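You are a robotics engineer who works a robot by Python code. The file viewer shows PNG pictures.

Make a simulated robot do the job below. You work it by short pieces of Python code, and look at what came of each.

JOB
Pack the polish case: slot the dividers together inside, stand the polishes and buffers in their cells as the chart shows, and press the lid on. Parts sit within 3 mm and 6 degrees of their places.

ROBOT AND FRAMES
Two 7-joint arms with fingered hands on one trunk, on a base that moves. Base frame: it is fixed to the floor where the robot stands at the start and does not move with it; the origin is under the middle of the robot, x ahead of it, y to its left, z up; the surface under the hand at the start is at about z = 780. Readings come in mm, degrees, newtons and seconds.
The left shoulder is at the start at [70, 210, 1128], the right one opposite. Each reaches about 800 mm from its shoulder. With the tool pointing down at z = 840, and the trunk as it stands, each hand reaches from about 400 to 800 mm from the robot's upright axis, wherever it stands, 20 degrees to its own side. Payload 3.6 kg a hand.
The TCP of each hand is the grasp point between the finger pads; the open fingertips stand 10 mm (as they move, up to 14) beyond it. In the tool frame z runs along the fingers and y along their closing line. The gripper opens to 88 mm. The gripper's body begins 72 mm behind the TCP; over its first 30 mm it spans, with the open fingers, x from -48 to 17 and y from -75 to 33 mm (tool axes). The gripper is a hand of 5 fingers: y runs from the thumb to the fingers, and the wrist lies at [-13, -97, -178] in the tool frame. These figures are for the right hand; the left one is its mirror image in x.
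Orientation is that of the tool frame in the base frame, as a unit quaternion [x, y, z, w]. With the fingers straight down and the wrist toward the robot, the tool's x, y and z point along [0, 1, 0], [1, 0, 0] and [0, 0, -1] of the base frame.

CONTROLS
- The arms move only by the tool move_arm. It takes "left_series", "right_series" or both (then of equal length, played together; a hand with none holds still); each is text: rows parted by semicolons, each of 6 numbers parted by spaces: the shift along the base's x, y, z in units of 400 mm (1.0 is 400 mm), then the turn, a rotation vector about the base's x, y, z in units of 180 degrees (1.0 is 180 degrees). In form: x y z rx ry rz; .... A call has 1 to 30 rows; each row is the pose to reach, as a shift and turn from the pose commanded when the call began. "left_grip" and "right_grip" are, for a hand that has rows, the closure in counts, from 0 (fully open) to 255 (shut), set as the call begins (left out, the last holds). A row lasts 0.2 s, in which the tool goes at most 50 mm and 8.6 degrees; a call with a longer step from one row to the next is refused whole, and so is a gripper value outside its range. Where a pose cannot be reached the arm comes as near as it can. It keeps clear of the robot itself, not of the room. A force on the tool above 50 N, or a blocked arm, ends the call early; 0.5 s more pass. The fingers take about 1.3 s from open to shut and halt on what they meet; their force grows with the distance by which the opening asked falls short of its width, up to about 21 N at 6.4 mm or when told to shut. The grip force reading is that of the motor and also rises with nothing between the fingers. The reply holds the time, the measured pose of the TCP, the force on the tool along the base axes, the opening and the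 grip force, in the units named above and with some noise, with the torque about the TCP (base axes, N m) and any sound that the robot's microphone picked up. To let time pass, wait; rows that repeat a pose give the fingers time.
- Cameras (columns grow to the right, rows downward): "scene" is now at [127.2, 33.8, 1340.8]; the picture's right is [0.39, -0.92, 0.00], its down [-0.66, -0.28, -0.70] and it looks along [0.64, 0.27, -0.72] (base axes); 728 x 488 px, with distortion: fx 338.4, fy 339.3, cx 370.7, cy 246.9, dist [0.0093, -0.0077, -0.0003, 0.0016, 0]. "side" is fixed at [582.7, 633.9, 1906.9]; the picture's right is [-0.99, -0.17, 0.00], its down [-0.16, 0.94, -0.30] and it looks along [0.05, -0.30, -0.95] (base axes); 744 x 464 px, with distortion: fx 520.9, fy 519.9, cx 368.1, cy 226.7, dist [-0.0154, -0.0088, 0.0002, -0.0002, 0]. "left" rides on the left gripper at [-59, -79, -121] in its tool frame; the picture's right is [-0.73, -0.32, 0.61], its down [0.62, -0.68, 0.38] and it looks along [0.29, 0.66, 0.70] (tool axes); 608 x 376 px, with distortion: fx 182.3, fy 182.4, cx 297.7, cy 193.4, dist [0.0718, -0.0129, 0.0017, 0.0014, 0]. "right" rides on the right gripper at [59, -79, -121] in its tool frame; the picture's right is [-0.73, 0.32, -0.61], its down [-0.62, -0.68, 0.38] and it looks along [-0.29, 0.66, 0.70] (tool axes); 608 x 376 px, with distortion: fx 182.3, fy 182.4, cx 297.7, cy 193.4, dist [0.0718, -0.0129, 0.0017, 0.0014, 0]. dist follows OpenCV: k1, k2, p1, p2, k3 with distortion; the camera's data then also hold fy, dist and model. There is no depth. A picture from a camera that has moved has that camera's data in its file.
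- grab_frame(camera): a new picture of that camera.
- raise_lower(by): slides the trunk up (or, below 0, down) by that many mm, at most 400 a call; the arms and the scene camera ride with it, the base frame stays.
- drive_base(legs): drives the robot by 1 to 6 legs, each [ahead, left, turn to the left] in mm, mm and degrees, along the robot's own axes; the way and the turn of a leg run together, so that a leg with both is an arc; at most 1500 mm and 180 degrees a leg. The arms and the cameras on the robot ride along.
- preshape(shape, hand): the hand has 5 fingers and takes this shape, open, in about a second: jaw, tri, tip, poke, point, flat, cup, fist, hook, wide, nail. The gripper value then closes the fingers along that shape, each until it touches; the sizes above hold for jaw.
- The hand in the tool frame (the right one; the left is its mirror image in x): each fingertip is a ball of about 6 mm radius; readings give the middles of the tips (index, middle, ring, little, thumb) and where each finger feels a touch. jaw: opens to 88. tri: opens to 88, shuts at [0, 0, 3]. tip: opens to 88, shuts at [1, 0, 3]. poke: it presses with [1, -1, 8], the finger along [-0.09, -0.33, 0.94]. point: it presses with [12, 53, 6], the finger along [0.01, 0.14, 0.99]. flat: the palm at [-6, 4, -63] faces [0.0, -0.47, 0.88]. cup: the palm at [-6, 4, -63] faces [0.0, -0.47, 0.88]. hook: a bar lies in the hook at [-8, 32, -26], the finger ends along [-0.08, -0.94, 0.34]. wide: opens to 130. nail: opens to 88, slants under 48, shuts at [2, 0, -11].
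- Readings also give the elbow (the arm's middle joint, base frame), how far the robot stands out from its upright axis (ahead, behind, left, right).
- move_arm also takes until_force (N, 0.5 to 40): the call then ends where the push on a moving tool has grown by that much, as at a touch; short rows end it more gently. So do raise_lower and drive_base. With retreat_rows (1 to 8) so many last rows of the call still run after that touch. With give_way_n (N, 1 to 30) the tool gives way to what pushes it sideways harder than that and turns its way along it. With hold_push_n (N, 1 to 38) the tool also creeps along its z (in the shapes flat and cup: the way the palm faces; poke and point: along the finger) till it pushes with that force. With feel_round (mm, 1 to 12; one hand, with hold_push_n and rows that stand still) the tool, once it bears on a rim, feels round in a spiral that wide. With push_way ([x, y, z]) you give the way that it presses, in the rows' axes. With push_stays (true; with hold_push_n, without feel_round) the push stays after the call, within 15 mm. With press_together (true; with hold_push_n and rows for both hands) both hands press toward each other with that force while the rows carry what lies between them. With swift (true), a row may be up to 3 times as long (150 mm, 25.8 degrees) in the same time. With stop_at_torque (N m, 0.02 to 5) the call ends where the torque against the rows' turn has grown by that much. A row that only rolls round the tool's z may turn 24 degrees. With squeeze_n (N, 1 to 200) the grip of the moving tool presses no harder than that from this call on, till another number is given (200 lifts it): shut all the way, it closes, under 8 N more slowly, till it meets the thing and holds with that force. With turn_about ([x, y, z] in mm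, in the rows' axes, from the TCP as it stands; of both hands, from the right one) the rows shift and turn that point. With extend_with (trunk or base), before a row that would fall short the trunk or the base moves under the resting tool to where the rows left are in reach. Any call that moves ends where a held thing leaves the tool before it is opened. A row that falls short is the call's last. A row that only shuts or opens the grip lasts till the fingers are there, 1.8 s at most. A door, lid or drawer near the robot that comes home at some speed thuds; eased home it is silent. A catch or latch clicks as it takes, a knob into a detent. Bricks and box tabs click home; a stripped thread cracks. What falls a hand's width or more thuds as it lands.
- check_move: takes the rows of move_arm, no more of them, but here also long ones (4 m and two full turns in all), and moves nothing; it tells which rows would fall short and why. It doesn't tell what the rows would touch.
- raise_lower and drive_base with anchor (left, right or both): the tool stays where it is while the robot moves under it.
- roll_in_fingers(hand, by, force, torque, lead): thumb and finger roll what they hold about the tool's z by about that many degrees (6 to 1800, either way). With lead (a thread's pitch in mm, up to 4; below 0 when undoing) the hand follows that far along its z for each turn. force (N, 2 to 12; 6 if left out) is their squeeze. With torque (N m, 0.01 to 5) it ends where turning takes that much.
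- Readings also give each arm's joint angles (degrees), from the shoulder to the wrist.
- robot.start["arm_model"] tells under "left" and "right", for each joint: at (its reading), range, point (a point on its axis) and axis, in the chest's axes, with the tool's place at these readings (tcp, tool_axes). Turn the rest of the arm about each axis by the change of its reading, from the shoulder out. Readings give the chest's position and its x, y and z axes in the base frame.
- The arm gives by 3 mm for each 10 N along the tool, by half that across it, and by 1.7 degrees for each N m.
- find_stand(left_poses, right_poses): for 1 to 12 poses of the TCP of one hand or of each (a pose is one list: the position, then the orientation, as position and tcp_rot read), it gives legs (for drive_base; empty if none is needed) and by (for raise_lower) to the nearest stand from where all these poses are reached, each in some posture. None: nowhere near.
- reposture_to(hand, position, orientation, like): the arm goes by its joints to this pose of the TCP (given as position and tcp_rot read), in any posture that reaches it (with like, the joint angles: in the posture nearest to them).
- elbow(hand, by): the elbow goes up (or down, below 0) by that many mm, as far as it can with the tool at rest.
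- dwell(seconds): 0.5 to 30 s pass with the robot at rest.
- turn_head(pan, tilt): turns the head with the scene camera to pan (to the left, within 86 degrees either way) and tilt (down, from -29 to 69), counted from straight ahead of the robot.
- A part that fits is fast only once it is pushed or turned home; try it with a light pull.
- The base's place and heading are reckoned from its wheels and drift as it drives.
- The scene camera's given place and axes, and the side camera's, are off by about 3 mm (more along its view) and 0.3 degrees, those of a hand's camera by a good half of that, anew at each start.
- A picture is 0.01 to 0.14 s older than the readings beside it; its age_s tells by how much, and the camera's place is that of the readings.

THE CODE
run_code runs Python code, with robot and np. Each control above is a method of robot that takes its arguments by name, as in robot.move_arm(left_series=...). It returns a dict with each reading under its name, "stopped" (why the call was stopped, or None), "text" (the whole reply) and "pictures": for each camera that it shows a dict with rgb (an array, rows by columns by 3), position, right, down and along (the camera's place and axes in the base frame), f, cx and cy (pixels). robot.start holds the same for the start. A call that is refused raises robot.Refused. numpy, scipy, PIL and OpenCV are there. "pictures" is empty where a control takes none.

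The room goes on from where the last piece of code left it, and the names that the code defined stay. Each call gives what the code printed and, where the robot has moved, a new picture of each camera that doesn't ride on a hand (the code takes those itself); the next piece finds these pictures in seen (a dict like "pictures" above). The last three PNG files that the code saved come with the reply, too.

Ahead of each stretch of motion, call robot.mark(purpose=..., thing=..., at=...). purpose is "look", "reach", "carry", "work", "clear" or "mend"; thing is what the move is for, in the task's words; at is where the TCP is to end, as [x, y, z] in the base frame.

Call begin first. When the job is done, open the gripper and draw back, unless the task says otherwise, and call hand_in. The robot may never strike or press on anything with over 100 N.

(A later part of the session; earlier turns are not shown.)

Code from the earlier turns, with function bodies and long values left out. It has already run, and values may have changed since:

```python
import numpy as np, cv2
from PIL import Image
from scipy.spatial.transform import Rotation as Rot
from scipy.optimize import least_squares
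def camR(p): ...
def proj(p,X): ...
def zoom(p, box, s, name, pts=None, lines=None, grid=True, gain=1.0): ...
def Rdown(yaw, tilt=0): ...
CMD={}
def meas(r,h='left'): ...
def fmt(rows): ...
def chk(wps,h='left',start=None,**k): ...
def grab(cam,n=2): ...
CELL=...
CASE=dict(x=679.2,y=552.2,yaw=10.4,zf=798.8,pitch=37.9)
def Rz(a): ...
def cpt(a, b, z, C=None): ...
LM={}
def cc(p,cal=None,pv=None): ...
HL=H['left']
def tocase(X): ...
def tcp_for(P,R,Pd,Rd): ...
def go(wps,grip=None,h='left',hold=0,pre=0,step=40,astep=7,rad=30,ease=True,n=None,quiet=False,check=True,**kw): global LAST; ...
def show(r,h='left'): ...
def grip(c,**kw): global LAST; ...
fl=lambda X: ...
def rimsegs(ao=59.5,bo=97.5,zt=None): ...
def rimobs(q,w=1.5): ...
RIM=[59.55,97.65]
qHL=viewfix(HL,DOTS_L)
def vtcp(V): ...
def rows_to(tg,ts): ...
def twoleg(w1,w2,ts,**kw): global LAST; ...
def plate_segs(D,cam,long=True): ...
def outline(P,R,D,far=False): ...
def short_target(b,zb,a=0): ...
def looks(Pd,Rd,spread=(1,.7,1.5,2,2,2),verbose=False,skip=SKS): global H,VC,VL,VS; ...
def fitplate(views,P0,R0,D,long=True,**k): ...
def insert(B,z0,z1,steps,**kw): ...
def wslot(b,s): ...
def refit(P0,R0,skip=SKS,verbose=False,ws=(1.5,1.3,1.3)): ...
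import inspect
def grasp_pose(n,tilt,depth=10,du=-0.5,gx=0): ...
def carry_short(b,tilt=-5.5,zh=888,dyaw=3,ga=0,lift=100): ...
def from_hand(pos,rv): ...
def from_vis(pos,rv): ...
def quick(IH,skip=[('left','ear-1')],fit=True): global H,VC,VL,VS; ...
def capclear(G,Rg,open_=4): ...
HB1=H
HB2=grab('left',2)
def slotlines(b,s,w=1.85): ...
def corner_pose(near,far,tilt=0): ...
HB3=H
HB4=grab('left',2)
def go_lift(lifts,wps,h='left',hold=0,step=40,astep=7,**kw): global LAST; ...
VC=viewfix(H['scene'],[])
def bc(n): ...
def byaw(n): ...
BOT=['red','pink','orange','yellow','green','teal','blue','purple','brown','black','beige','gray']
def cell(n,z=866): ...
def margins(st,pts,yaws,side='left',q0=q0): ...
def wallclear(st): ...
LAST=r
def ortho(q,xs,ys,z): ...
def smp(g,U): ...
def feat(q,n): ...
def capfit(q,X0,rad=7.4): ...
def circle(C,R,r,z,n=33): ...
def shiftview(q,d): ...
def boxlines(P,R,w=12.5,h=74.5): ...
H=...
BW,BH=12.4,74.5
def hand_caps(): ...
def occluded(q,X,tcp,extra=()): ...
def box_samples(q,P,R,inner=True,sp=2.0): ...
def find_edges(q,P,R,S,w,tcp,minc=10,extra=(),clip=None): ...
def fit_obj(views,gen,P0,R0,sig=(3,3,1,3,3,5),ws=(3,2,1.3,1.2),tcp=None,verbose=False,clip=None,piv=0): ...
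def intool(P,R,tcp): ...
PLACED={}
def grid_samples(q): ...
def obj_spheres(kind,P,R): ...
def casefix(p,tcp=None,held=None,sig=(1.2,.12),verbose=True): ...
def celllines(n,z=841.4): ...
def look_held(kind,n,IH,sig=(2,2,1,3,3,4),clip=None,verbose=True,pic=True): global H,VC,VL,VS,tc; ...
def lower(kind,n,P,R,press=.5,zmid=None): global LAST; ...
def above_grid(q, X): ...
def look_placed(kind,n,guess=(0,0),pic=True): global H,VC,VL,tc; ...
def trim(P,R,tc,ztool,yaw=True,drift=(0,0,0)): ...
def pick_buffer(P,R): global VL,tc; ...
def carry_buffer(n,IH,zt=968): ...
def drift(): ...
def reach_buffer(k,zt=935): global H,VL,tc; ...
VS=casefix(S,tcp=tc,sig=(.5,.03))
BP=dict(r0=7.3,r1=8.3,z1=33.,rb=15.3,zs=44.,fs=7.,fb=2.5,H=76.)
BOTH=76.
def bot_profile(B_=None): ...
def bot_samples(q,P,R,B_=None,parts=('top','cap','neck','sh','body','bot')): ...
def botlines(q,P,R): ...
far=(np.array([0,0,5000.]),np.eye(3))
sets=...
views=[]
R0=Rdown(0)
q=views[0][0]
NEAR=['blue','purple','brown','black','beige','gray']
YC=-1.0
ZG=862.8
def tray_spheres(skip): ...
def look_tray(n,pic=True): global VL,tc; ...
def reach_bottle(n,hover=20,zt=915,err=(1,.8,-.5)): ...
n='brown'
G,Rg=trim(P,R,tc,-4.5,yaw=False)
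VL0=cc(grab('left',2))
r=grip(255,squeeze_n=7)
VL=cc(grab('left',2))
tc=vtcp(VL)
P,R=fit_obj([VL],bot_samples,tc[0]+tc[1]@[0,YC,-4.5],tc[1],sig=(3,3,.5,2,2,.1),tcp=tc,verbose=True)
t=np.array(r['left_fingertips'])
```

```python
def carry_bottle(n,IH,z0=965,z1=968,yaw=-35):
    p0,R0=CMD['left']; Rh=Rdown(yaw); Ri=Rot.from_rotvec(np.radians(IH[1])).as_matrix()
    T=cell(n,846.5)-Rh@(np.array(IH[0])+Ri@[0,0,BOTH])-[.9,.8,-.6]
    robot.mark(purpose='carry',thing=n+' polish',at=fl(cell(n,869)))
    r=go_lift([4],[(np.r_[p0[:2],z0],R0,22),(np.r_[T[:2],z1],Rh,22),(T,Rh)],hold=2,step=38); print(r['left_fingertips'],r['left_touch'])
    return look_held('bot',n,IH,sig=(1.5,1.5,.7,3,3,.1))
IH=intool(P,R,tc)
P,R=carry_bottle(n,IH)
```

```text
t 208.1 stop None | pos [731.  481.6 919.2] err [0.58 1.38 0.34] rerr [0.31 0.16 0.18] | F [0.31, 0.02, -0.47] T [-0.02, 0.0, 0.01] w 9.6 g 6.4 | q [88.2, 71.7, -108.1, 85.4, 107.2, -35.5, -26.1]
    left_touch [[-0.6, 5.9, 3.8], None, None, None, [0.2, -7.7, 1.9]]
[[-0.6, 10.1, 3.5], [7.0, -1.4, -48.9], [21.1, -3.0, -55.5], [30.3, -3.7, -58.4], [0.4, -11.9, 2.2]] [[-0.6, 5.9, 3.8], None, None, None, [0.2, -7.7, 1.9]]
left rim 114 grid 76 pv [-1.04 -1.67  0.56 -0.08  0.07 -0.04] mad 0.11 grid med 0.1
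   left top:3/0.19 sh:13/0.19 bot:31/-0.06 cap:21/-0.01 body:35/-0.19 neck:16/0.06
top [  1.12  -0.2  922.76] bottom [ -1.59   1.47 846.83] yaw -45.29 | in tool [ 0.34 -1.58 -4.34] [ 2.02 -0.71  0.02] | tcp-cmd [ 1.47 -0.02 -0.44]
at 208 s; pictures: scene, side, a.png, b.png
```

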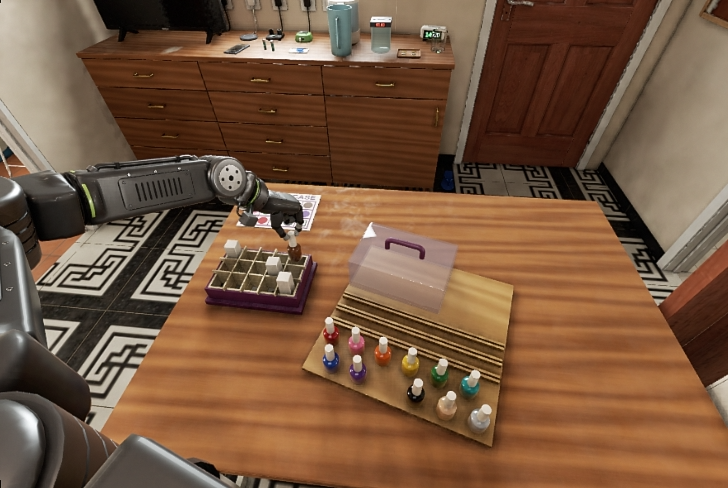

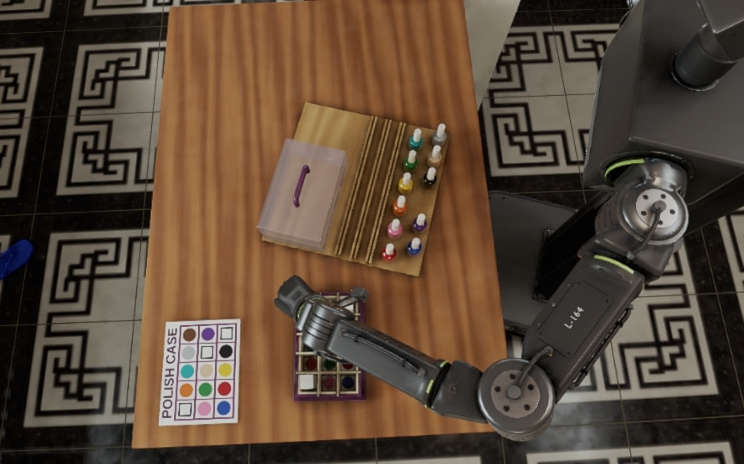

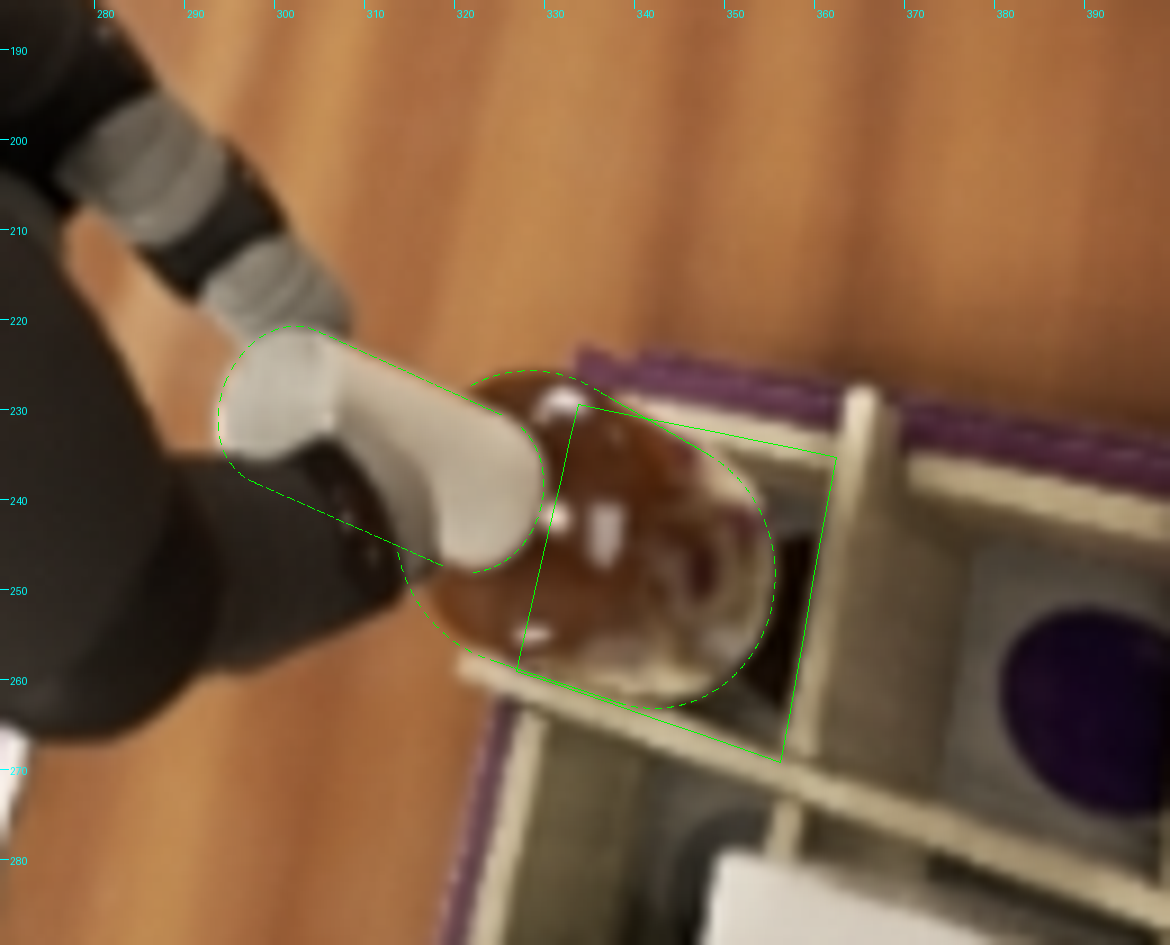

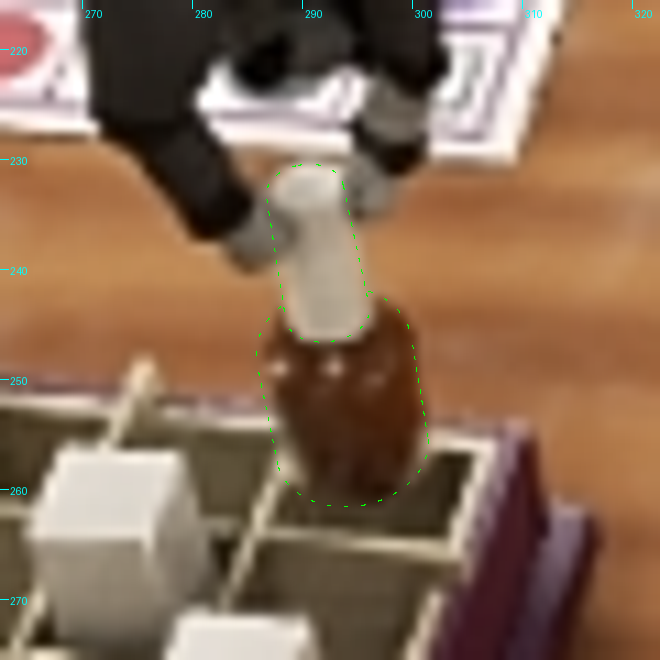

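```python
def lower(kind,n,P,R,press=.4,**kw):
    global LAST
    h=BH if kind=='buf' else BOTH
    z=R[:,2]; ax=np.cross(z,[0,0,-1.]); Rd=Rot.from_rotvec(ax/max(np.linalg.norm(ax),1e-9)*np.arcsin(np.linalg.norm(ax))).as_matrix()@R
    zb=(P+R[:,2]*h)[2]; z1=min(zb-1.5,843.5); zend=CASE['zf']-press
    w1=tcp_for(P,R,cell(n,z1+h),Rd); p0,R0=CMD['left']; rv=np.degrees(Rot.from_matrix(w1[1]@R0.T).as_rotvec()); d=w1[0]-p0
    D=z1-zend; rows=[np.r_[d,rv]]+[np.r_[d-[0,0,s],rv] for s in list(np.linspace(0,D-2.5,10)[1:])+[D]]
    r=robot.move_arm(left_series=fmt(rows),**kw); LAST=r; CMD['left']=(p0+rows[-1][:3],w1[1]); show(r)
    if r['stopped']: CMD['left']=(np.r_[CMD['left'][0][:2],meas(r)[0][2]+.3],w1[1])
    return r
IH=intool(P,R,tc)
r=lower('bot',n,P+drift(),R,until_force=4)
P,R=look_held('bot',n,IH,sig=(1.5,1.5,.7,2,2,.1),clip=above_grid)
```

```text
t 210.8 stop None | pos [731.5 480.9 869.3] err [1.84 0.76 0.51] rerr [ 0.19 -0.18  0.29] | F [-0.8, -0.1, 3.7] T [-0.01, 0.01, 0.0] w 9.7 g 7.0 | q [79.0, 69.8, -106.4, 82.1, 112.1, -26.4, -33.6]
    left_touch [[-0.7, 7.6, 4.1], None, None, None, [-1.2, -7.4, 1.8]]
left rim 120 grid 62 pv [-0.8  -0.91 -0.27 -0.06  0.05 -0.03] mad 0.11 grid med 0.09
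   left top:3/0.08 sh:10/-0.14 cap:19/-0.00 body:12/-0.03 neck:14/0.01
top [ -0.4   -0.76 874.01] bottom [  0.58  -1.44 798.02] yaw -45.25 | in tool [-0.25 -1.75 -4.44] [ 1.4  -0.74  0.01] | tcp-cmd [ 1.51 -0.44  0.86]
at 211 s; pictures: scene, side, a.png, b.png
```

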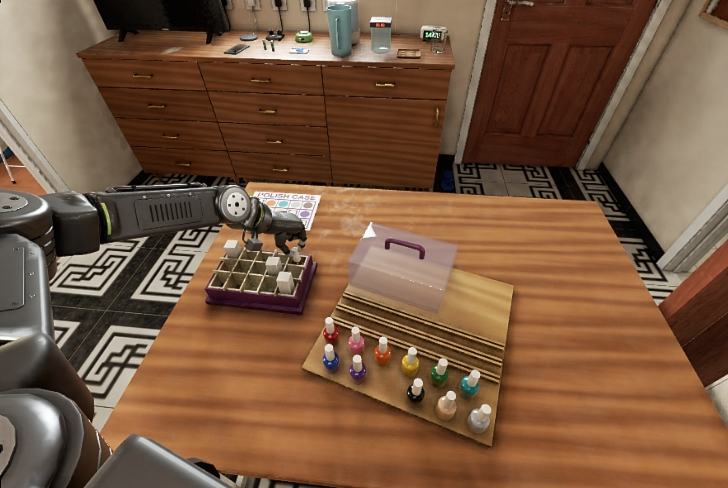

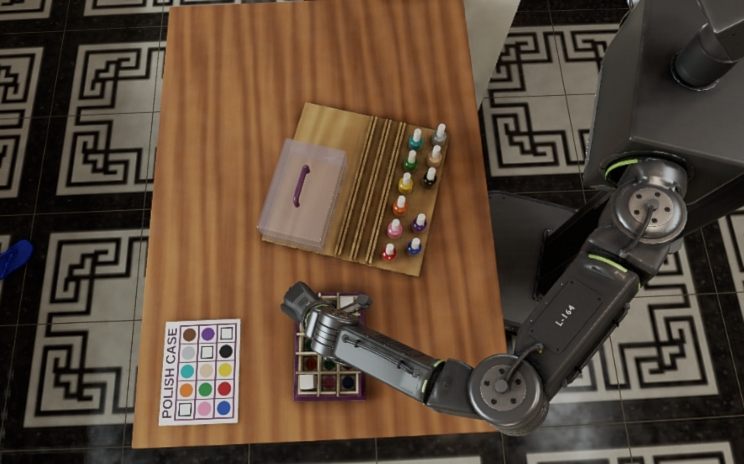

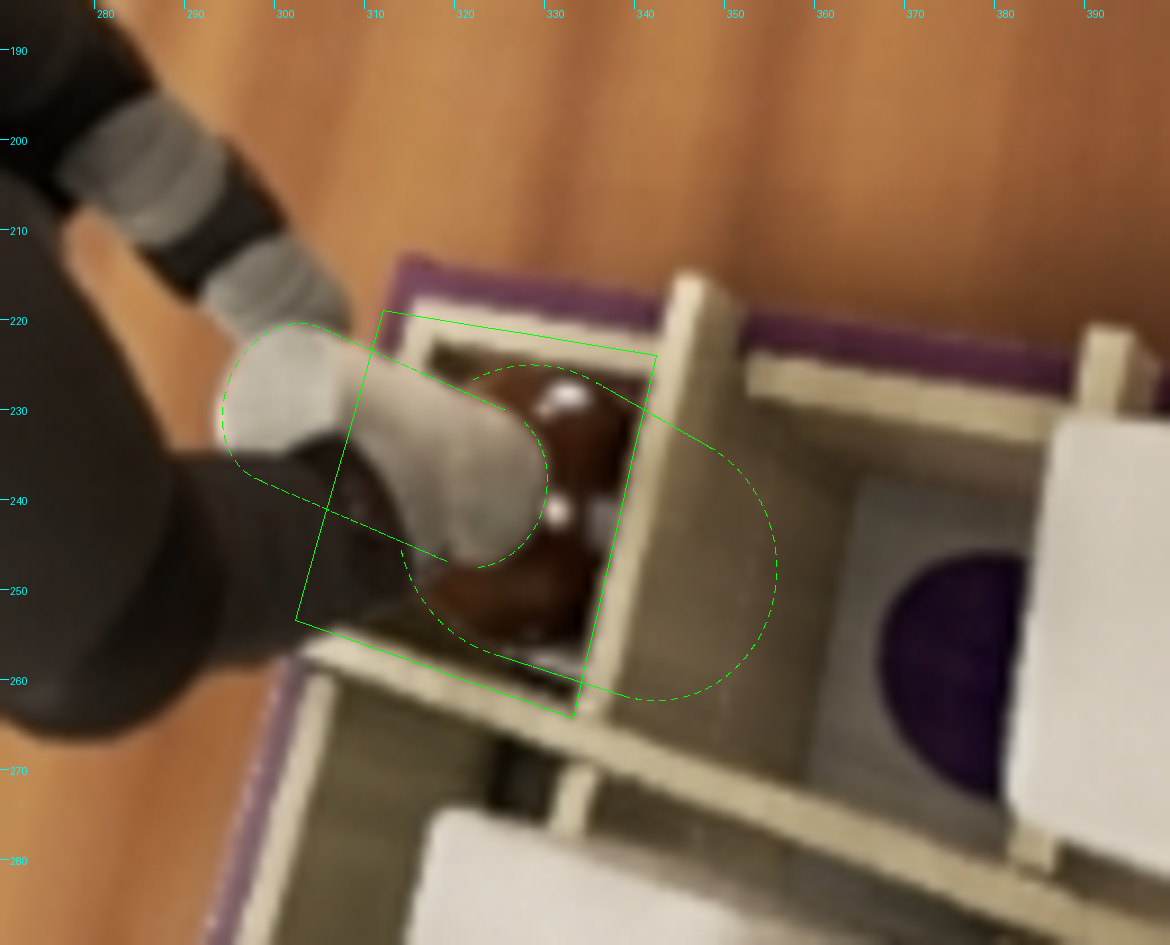

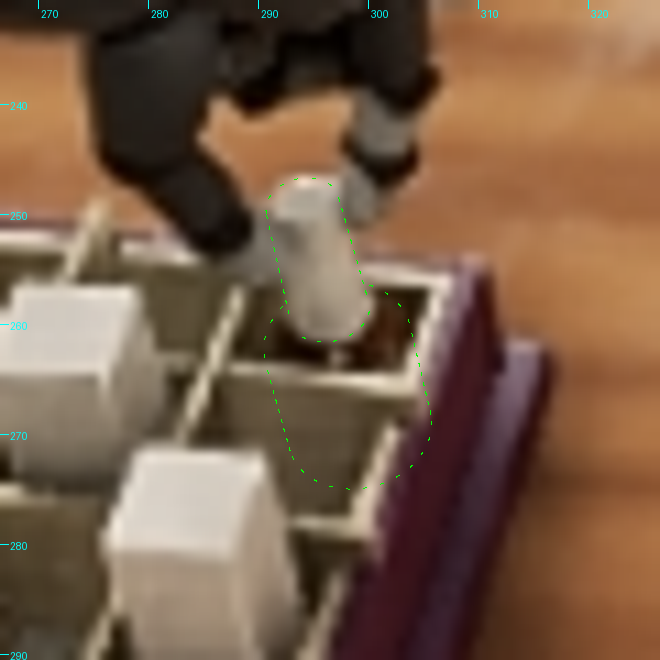

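```python
BOTH=76.4; BP['H']=76.4
def release(n):
    robot.mark(purpose='clear',thing=n+' polish',at=fl(CMD['left'][0]))
    r=grip(188); return look_placed('bot',n)
P,R=release(n); Image.open('a.png').save('c.png')
YC=-1.4
n='gray'; G,Rg=reach_bottle(n,hover=0,err=(1.4,.3,-.3))
P,R=look_tray(n)
```

```text
t 212.4 stop None | pos [730.8 481.7 868.8] err [1.14 1.56 0.01] rerr [ 0.24 -0.03  0.29] | F [-0.2, -0.46, 0.79] T [-0.01, -0.04, 0.0] w 24.0 g 0.0 | q [79.0, 69.8, -106.5, 82.2, 111.9, -26.3, -33.4]
    tips [[0.1, 17.6, 2.7], [7.3, -3.8, -41.2], [20.0, -6.3, -48.1], [30.5, -5.6, -54.3], [0.0, -17.9, 2.1]]
left rim 116 grid 58 pv [-1.13 -0.31  0.08 -0.06  0.03 -0.04] mad 0.11 grid med 0.11
   left top:6/-0.13 sh:9/-0.22 cap:18/-0.02 body:9/-0.37 neck:13/-0.06
brown top [  0.13  -1.89 873.83] yaw -0.01
17 every row is in reach
left fingertips at the last pose, as now bent (base frame): [[524.0, 27.0, 859.0], [519.0, 49.0, 903.0], [530.0, 58.0, 910.0], [539.0, 63.0, 916.0], [506.0, 58.0, 860.0]]
t 216.9 stop None | pos [516.8  42.4 862.9] err [ 1.43  1.35 -0.2 ] rerr [ 0.25 -0.05  0.27] | F [0.2, 0.0, -0.3] T [-0.03, 0.0, -0.01] w 24.0 g 0.1 | q [73.2, 24.1, -107.0, 118.7, 32.5, -54.3, 58.9]
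   left top:5/0.13 sh:12/0.22 bot:30/0.15 cap:15/-0.21 body:36/-0.19 neck:9/-0.16
gray in tool [-0.27 -1.63 -4.75] [-0.18 -0.29  0.1 ] | true tcp-cmd [ 1.77  0.26 -0.55]
at 217 s; pictures: scene, side, c.png, a.png
```

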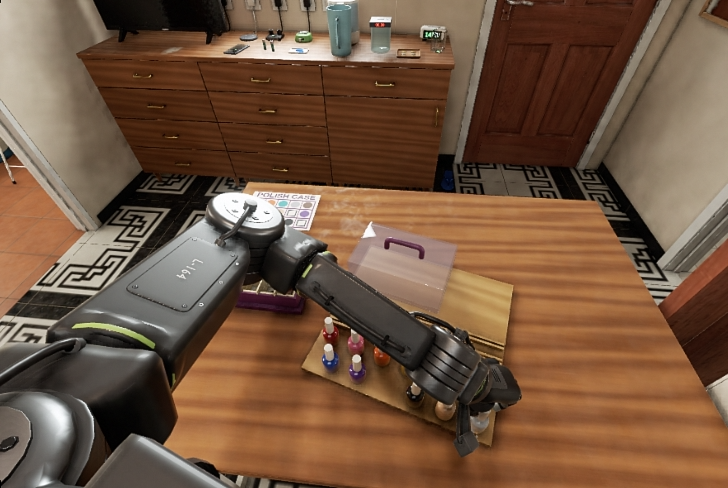

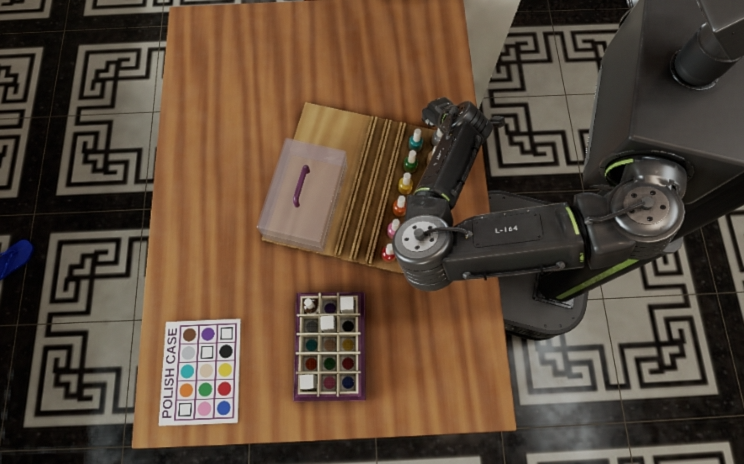

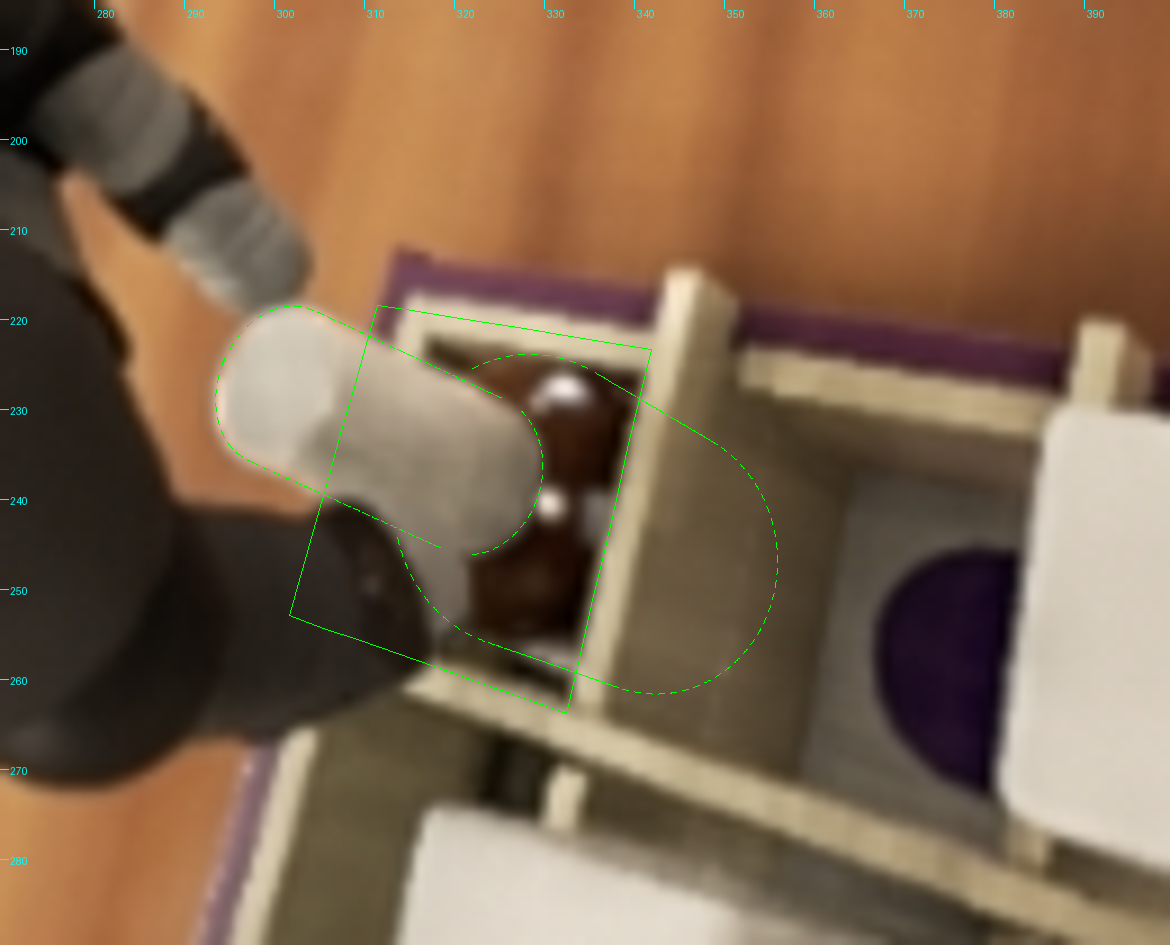

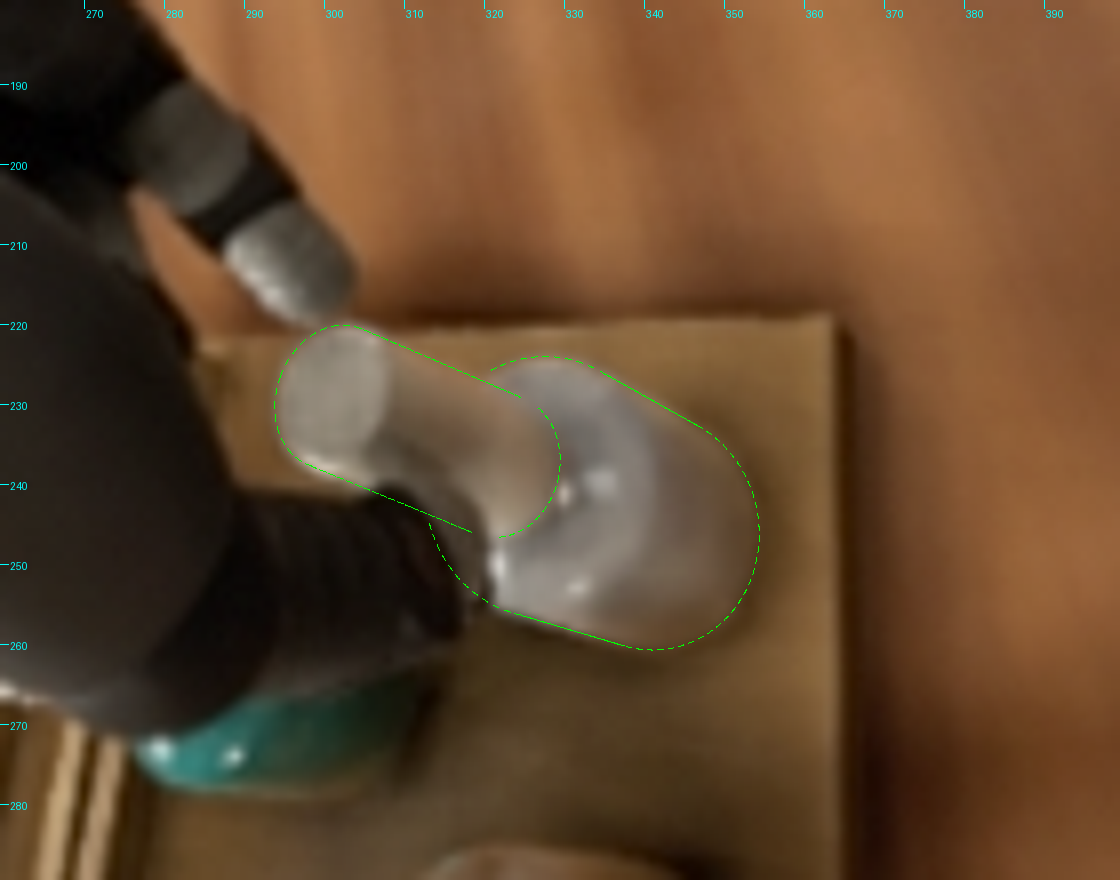

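```python
def pinch(n):
    global VL,tc
    r=grip(255,squeeze_n=7)
    assert 7<r['left_gripper_width']<16 and r['left_touch'][0] is not None and r['left_touch'][4] is not None
    VL=cc(grab('left',2)); tc=vtcp(VL)
    P,R=fit_obj([VL],bot_samples,tc[0]+tc[1]@[0,-1.8,-4.5],tc[1],sig=(3,3,.5,2,2,.1),tcp=tc); ih=intool(P,R,tc); print('pinched',ih)
    return (ih[0]+[0,.4,0],np.array([ih[1][0]*.3+1.5,ih[1][1],0]))
IH=pinch(n)
P,R=carry_bottle(n,IH,z1=972)
```

```text
t 218.3 stop None | pos [516.8  42.6 862.8] err [ 1.43  1.55 -0.3 ] rerr [ 0.25 -0.05  0.27] | F [0.07, 0.26, 0.27] T [-0.02, 0.0, 0.02] w 12.4 g 7.0 | q [73.2, 24.1, -107.0, 118.7, 32.5, -54.2, 58.9]
    left_touch [[-0.8, 6.7, 2.3], None, None, None, [-1.0, -7.4, 2.0]]
    tips [[-1.4, 11.0, 3.4], [7.6, -2.9, -43.3], [20.9, -5.1, -50.2], [30.2, -7.1, -55.2], [-0.3, -12.5, 2.3]]
pinched (array([-1.16,  0.09, -4.71]), array([ 1.29, -0.2 , -0.  ]))
t 223.7 stop None | pos [725.  520.9 917.9] err [ 0.58  2.96 -0.84] rerr [0.3  0.16 0.28] | F [0.26, 0.02, -0.43] T [-0.01, 0.02, -0.01] w 11.9 g 7.1 | q [80.8, 74.5, -99.0, 81.2, 111.2, -39.1, -34.9]
    left_touch [[-0.8, 7.9, 3.3], None, None, None, [0.3, -6.7, 2.7]]
[[-1.4, 11.0, 3.4], [6.5, -2.7, -48.8], [21.3, -4.2, -55.4], [31.4, -5.1, -59.5], [-0.3, -12.5, 2.3]] [[-0.8, 7.9, 3.3], None, None, None, [0.3, -6.7, 2.7]]
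left rim 21 grid 67 pv [ 0.37 -1.09 -0.98 -0.03 -0.02  0.  ] mad 0.11 grid med -0.1
   left top:4/0.20 sh:16/0.38 bot:26/0.03 cap:16/0.02 body:24/0.12 neck:13/0.05
top [  4.34  -0.84 920.61] bottom [  3.38   1.51 844.26] yaw -45.11 | in tool [-1.66 -1.3  -3.93] [1.54 0.4  0.01] | tcp-cmd [ 4.86  1.39 -2.05]
at 224 s; pictures: scene, side, a.png, b.png
```

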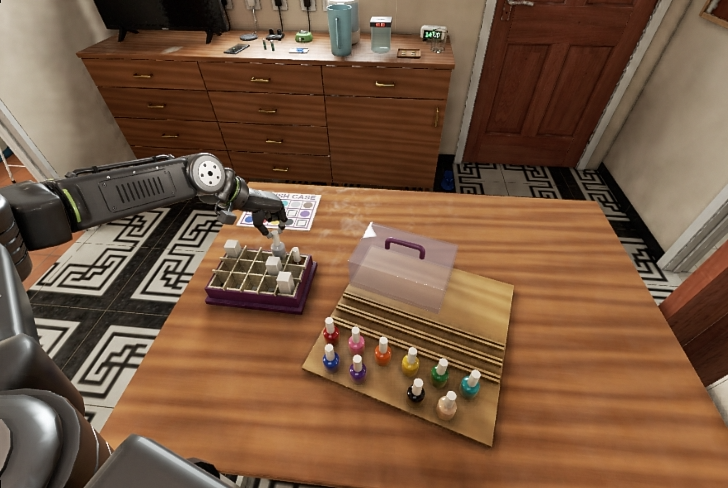

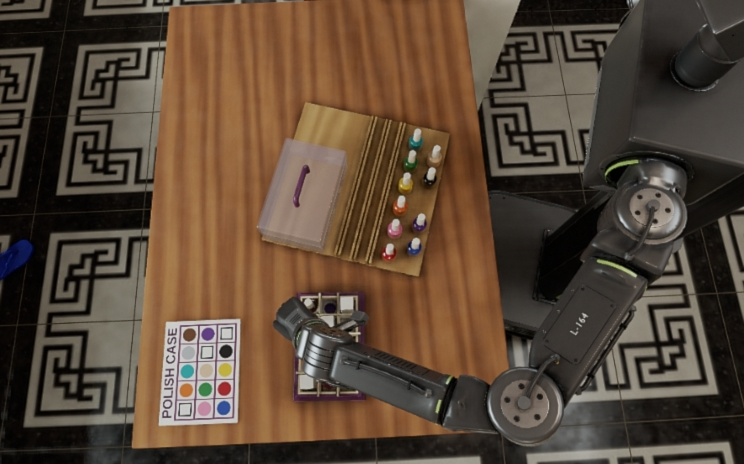

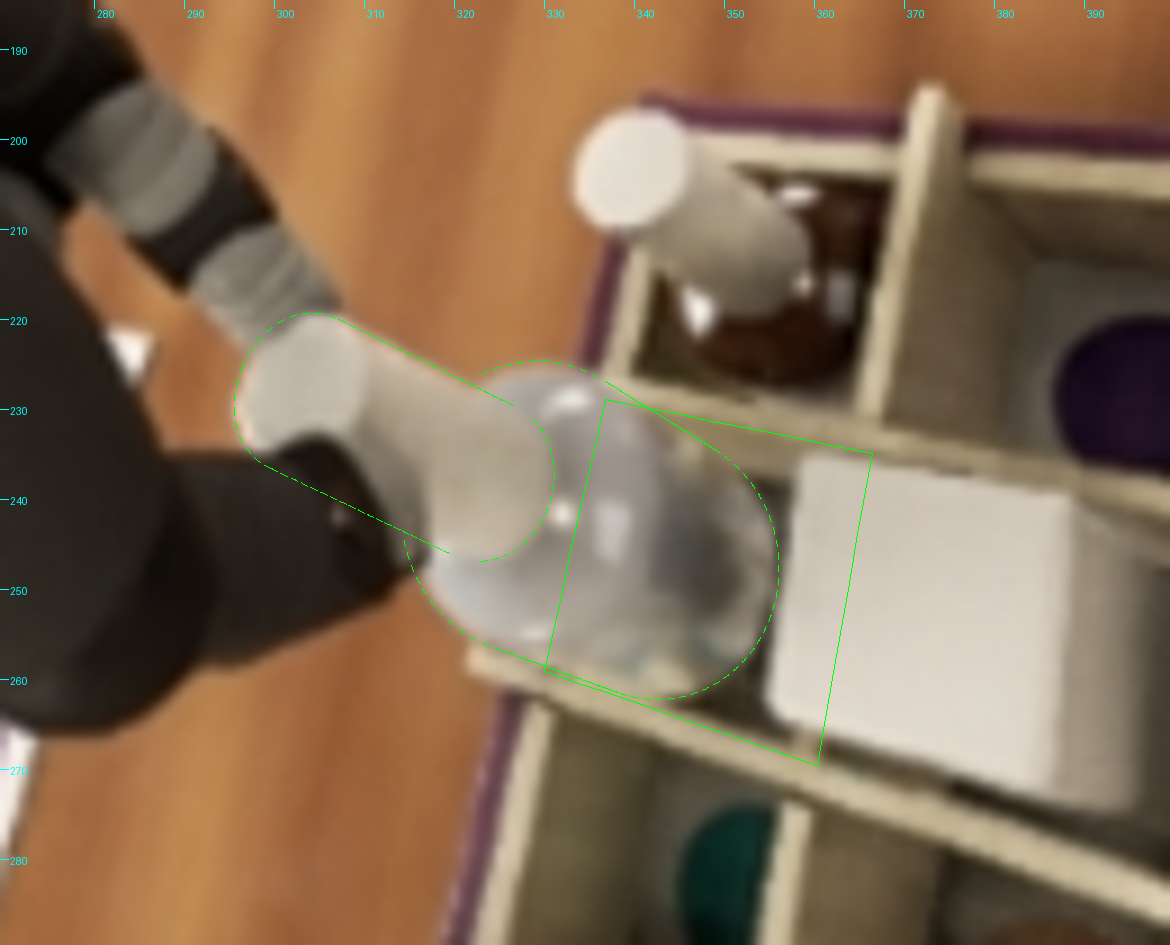

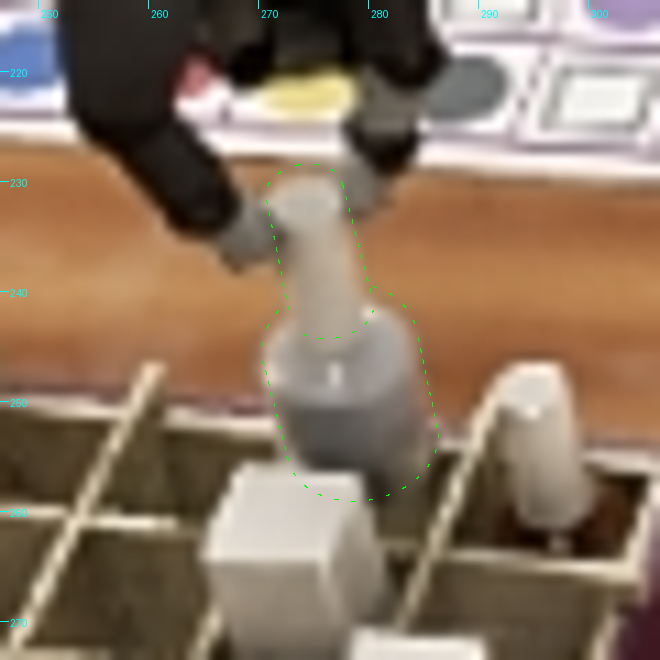

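```python
_Pt,_Rt=HL['cmd']; RCT=_Rt.T@camR(qHL).T; PCT=_Rt.T@(qHL['position']-_Pt)
def from_cmd(p,err=(1.2,.4,-.4)):
    """the hand picture with its camera put where the commanded pose says"""
    Pc,Rc=p['cmd']; Rc=Rot.from_rotvec(np.radians([.15,.12,.15])).as_matrix()@Rc
    want=Pc+np.array(err)+Rc@PCT; Rw=(Rc@RCT).T; q=cc(p)
    Rv=Rw.T@camR(q)
    return np.r_[want-q['position'],np.degrees(Rot.from_matrix(Rv).as_rotvec())]
def casefix(p,tcp=None,held=None,sig=(1.0,.15),verbose=True):
    extra=[s for n,(k,P_,R_) in PLACED.items() for s in obj_spheres(k,P_,R_)]+(obj_spheres(*held) if held else [])
    P0=cpt(0,0,0); R0=Rz(CASE['yaw']); v0=from_cmd(p) if p['cam']=='left' else np.zeros(6); v=v0.copy(); tcp=tcp or CMD['left']
    for w in (2.0,1.5,1.2):
        q=cc(p,pv=v); tc=vtcp(q) if p['cam']=='left' else tcp
        ro=rimobs(q,w=min(w,2))
        if ro:
            oc=occluded(q,np.array([o[1] for o in ro]),tc,extra); ro=[o for o,k in zip(ro,oc) if not k]
        go_=find_edges(q,P0,R0,grid_samples(q),w,tc,minc=35,extra=extra) if p['cam']=='left' else []
        RX=np.array([o[1] for o in ro]+[P0+R0@o[0] for o in go_]).reshape(-1,3); RU=np.array([o[2] for o in ro]+[o[1] for o in go_]).reshape(-1,2); RN=np.array([o[3] for o in ro]+[o[2] for o in go_]).reshape(-1,2)
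        def res(v): return np.sum((proj(cc(p,pv=v),RX)-RU)*RN,1)
        def f(v):
            e=res(v)/.35; return np.r_[np.sign(e)*np.sqrt(np.log1p(e**2))*.5,(v-v0)/([sig[0]]*3+[sig[1]]*3)]
        v=least_squares(f,v).x
    e=res(v)
    if verbose: print(p['cam'],'rim',len(ro),'grid',len(go_),'pv',v,'from prior',v-v0,'mad',np.median(np.abs(e)).round(2) if len(e) else None)
    return cc(p,pv=v)
def look_held(kind,n,IH,sig=(2,2,1,3,3,4),clip=None,verbose=True,pic=True):
    global H,VL,VC,VS,tc
    H={c:grab(c,2) for c in ['left','scene']}
    tc=vtcp(cc(H['left'],pv=from_cmd(H['left']))); ih=lambda tc:(tc[0]+tc[1]@np.array(IH[0],float),tc[1]@Rot.from_rotvec(np.radians(IH[1])).as_matrix())
    VL=casefix(H['left'],held=(kind,)+ih(tc)); tc=vtcp(VL); VC=casefix(H['scene'],tcp=tc,held=(kind,)+ih(tc),sig=(.7,.06),verbose=False)
    gen=box_samples if kind=='buf' else bot_samples
    P,R=fit_obj([VL],gen,*ih(tc),sig=sig,tcp=tc,verbose=verbose,clip=clip,piv=7)
    i,j=CELL[n]; h=BH if kind=='buf' else BOTH
    print('top',(tocase(P)[0]-[j*38,i*38,0]).round(2),'bottom',(tocase(P+R[:,2]*h)[0]-[j*38,i*38,0]).round(2),'| in tool',*intool(P,R,tc),'| tcp-cmd',tc[0]-CMD['left'][0])
    if pic:
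        ln=lambda q:botlines(q,P,R)
        zoom(VL,(270,185,400,290),7,'a.png',lines=ln(VL)+celllines(n))
        u=proj(VC,P+R[:,2]*40)[0].round().astype(int); zoom(VC,(u[0]-25,u[1]-25,u[0]+25,u[1]+25),11,'b.png',lines=ln(VC))
    return P,R
P,R=look_held('bot',n,IH,sig=(1.5,1.5,.5,3,3,.1))
```

```text
left rim 116 grid 107 pv [-2.37 -1.23 -0.01 -0.14  0.14 -0.05] from prior [ 0.64  0.2  -0.92  0.13  0.03  0.03] mad 0.18
   left top:4/0.21 sh:17/0.42 bot:27/0.05 cap:17/0.01 body:23/0.12 neck:13/0.04
top [  1.    -0.67 921.69] bottom [ -0.16   1.48 845.33] | in tool [-1.78 -1.52 -4.3 ] [1.48 0.37 0.01] | tcp-cmd [ 1.77  0.93 -1.36]
at 224 s; pictures: a.png, b.png
```

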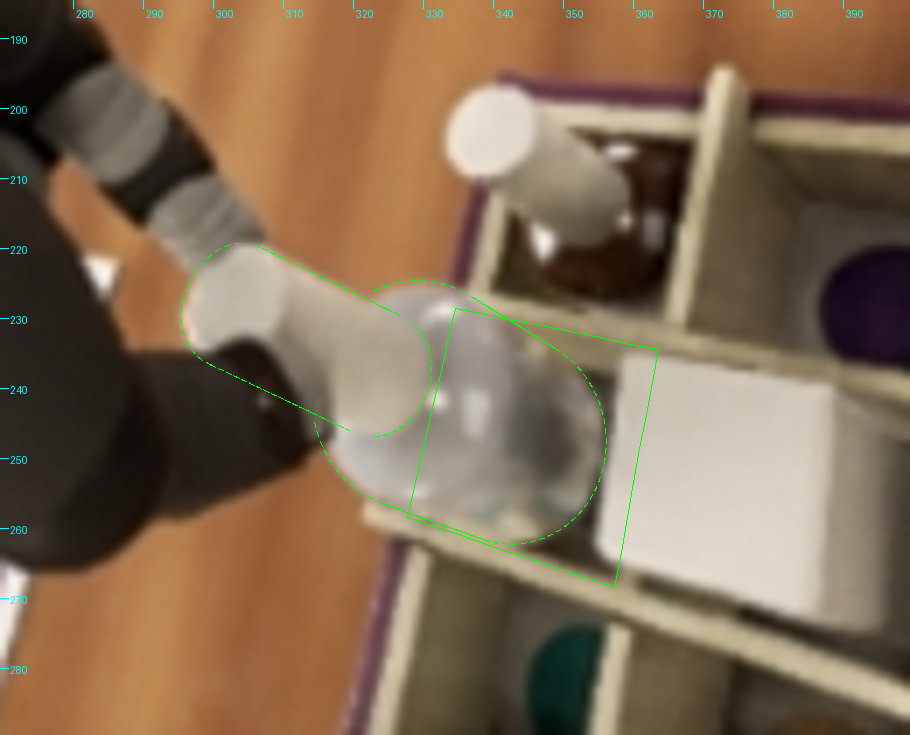

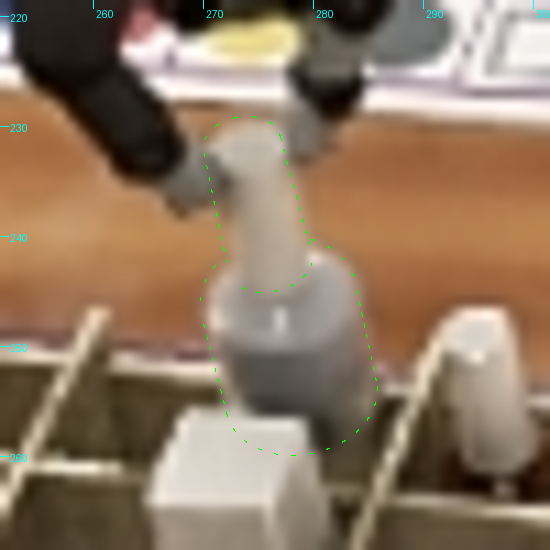

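```python
def gridlines(z=841.4,t=1.6):
    L=[]
    for a0 in(-19,19):
        L+= [[cpt(a0+s*t,-101,z),cpt(a0+s*t,101,z)] for s in(-1,1)]
    for b0 in(-57,-19,19,57):
        L+= [[cpt(-63,b0+s*t,z),cpt(63,b0+s*t,z)] for s in(-1,1)]
    L.append([cpt(a,b,CASE['zt']) for a,b in[(-59.5,-97.5),(59.5,-97.5),(59.5,97.5),(-59.5,97.5),(-59.5,-97.5)]]); return L
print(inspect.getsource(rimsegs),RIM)
q=casefix(H['left'],held=('bot',P,R),sig=(2,.5)); print(vtcp(q)[0]-CMD['left'][0],np.degrees(Rot.from_matrix(vtcp(q)[1]@CMD['left'][1].T).as_rotvec()))
zoom(q,(290,180,480,376),6,'a.png',lines=gridlines())
q=casefix(H['scene'],tcp=tc,held=('bot',P,R),sig=(2,.2)); zoom(q,(200,225,325,320),9,'b.png',lines=gridlines()+botlines(q,P,R))
```

```text
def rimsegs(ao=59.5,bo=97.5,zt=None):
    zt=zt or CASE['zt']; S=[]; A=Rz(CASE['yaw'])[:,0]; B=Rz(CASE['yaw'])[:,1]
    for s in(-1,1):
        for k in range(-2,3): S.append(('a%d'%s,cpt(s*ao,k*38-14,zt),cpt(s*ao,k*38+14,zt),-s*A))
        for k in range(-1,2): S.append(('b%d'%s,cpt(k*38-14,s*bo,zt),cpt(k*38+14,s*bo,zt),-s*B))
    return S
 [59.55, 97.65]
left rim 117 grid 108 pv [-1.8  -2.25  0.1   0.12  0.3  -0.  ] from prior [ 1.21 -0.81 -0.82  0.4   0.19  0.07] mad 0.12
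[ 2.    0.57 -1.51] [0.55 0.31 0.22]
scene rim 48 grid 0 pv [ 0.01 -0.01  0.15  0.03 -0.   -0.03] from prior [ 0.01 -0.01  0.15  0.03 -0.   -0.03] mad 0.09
at 224 s; pictures: a.png, b.png
```

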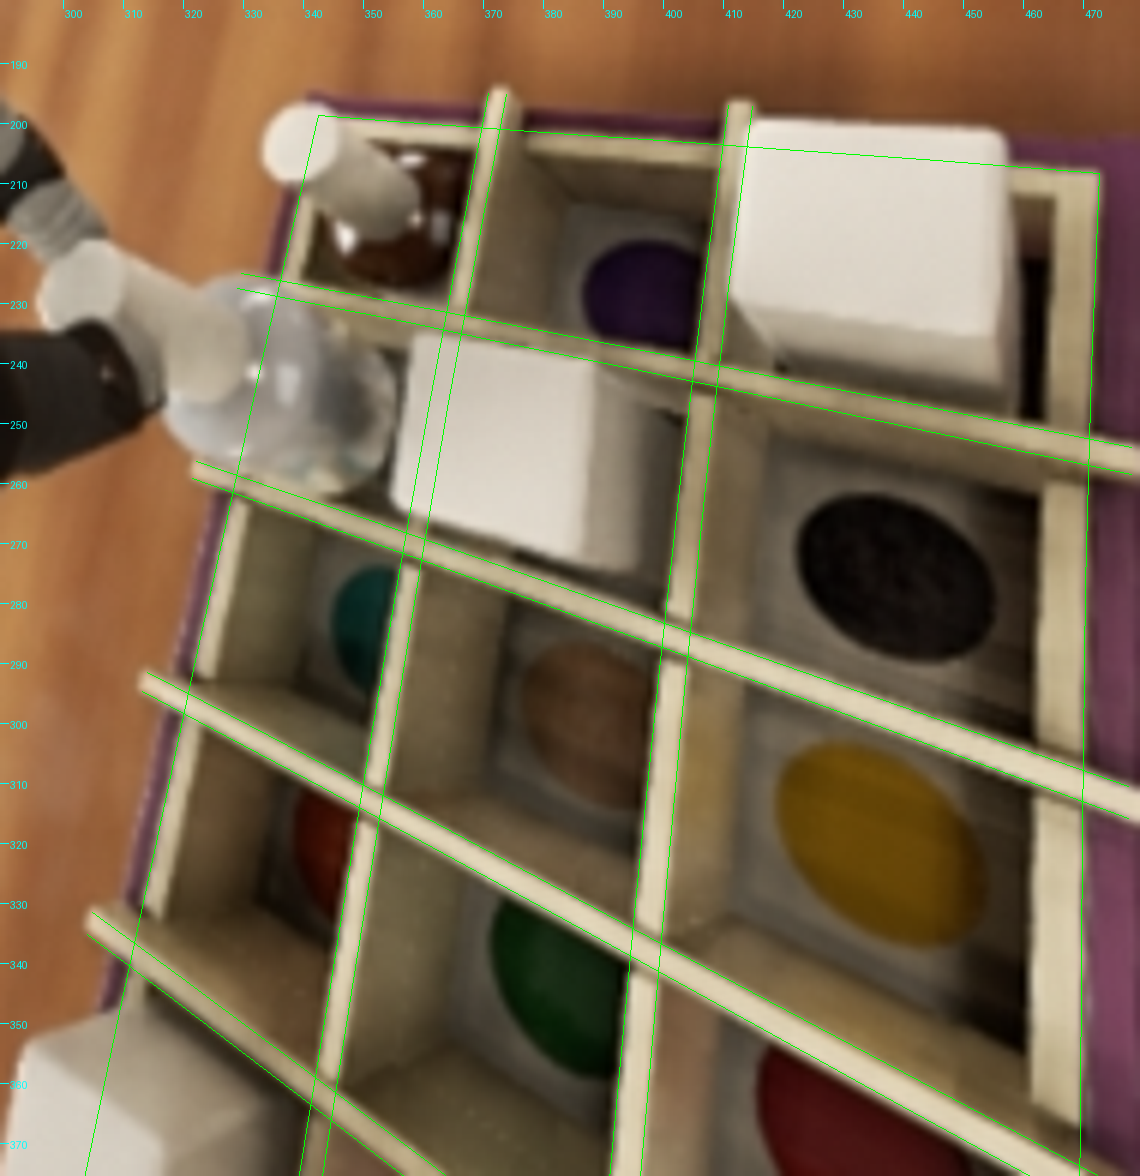

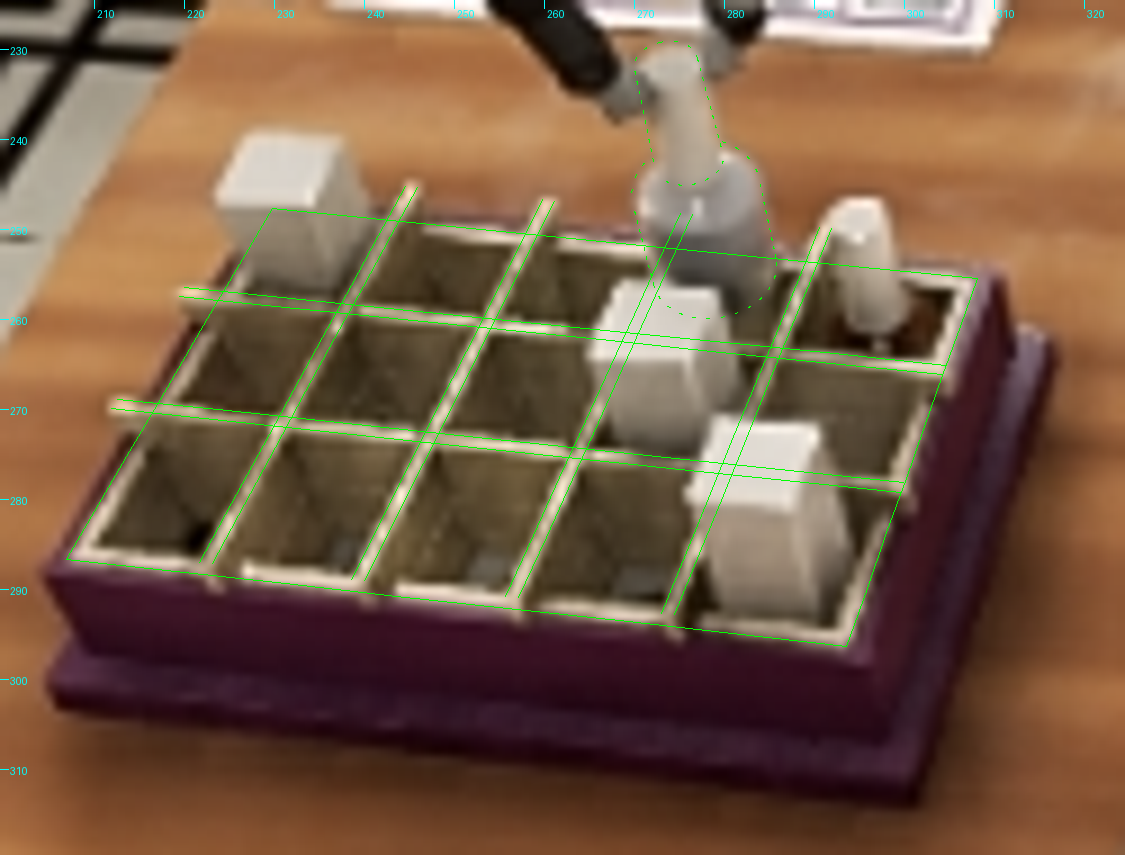

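```python
casefix.__defaults__=(None,None,(1.2,.35),True)
P,R=look_held('bot',n,IH,sig=(1.5,1.5,.5,3,3,.1),pic=False)
def drift():
    return .5*(np.array([1.5,0,-.2])-(tc[0]-CMD['left'][0]))
def settle(n,P,R):
    r=lower('bot',n,P+drift(),R,press=0,until_force=4)
    z=tocase(CMD['left'][0])[0][2]
    assert z<872.5,'stopped high'
    return release(n)
P,R=settle(n,P,R); print(tc[0]-CMD['left'][0])
```

```text
left rim 116 grid 107 pv [-2.12 -1.83  0.05  0.01  0.22 -0.02] from prior [ 0.89 -0.39 -0.87  0.29  0.1   0.05] mad 0.19
   left top:4/0.23 sh:17/0.39 bot:27/0.06 cap:16/-0.02 body:25/0.10 neck:13/0.06
top [  1.11  -0.9  921.62] bottom [ -0.14   1.44 845.26] | in tool [-1.73 -1.49 -4.29] [1.47 0.33 0.01] | tcp-cmd [ 1.87  0.72 -1.42]
t 226.3 stop None | pos [722.8 519.2 871.2] err [-0.63  0.31  0.94] rerr [0.5  0.05 0.29] | F [-0.7, 0.4, 3.1] T [0.03, 0.01, -0.01] w 12.0 g 6.8 | q [77.1, 71.9, -103.8, 77.1, 122.2, -31.0, -45.7]
    left_touch [[-0.4, 7.8, 3.7], None, None, None, [0.4, -7.6, 2.2]]
t 227.9 stop None | pos [724.1 520.  869.6] err [ 0.67  1.11 -0.66] rerr [0.5  0.05 0.29] | F [-0.17, 0.22, 0.96] T [0.03, -0.02, -0.02] w 23.9 g 0.0 | q [77.0, 71.9, -103.9, 77.1, 122.2, -30.9, -45.6]
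    tips [[-0.3, 17.1, 3.2], [6.7, -2.3, -41.5], [20.9, -6.0, -49.0], [29.4, -7.3, -53.4], [-0.6, -17.6, 2.0]]
left rim 128 grid 95 pv [-1.03 -2.06  2.18 -0.02  0.21 -0.07] from prior [ 0.19 -1.85  0.05  0.33  0.03  0.02] mad 0.1
   left top:6/-0.44 sh:10/0.11 cap:16/-0.11 body:10/-0.32 neck:1/-0.04
gray top [ -0.26  -0.75 873.85] yaw 0.01
[ 1.32 -0.73 -0.41]
at 228 s; pictures: scene, side, a.png
```

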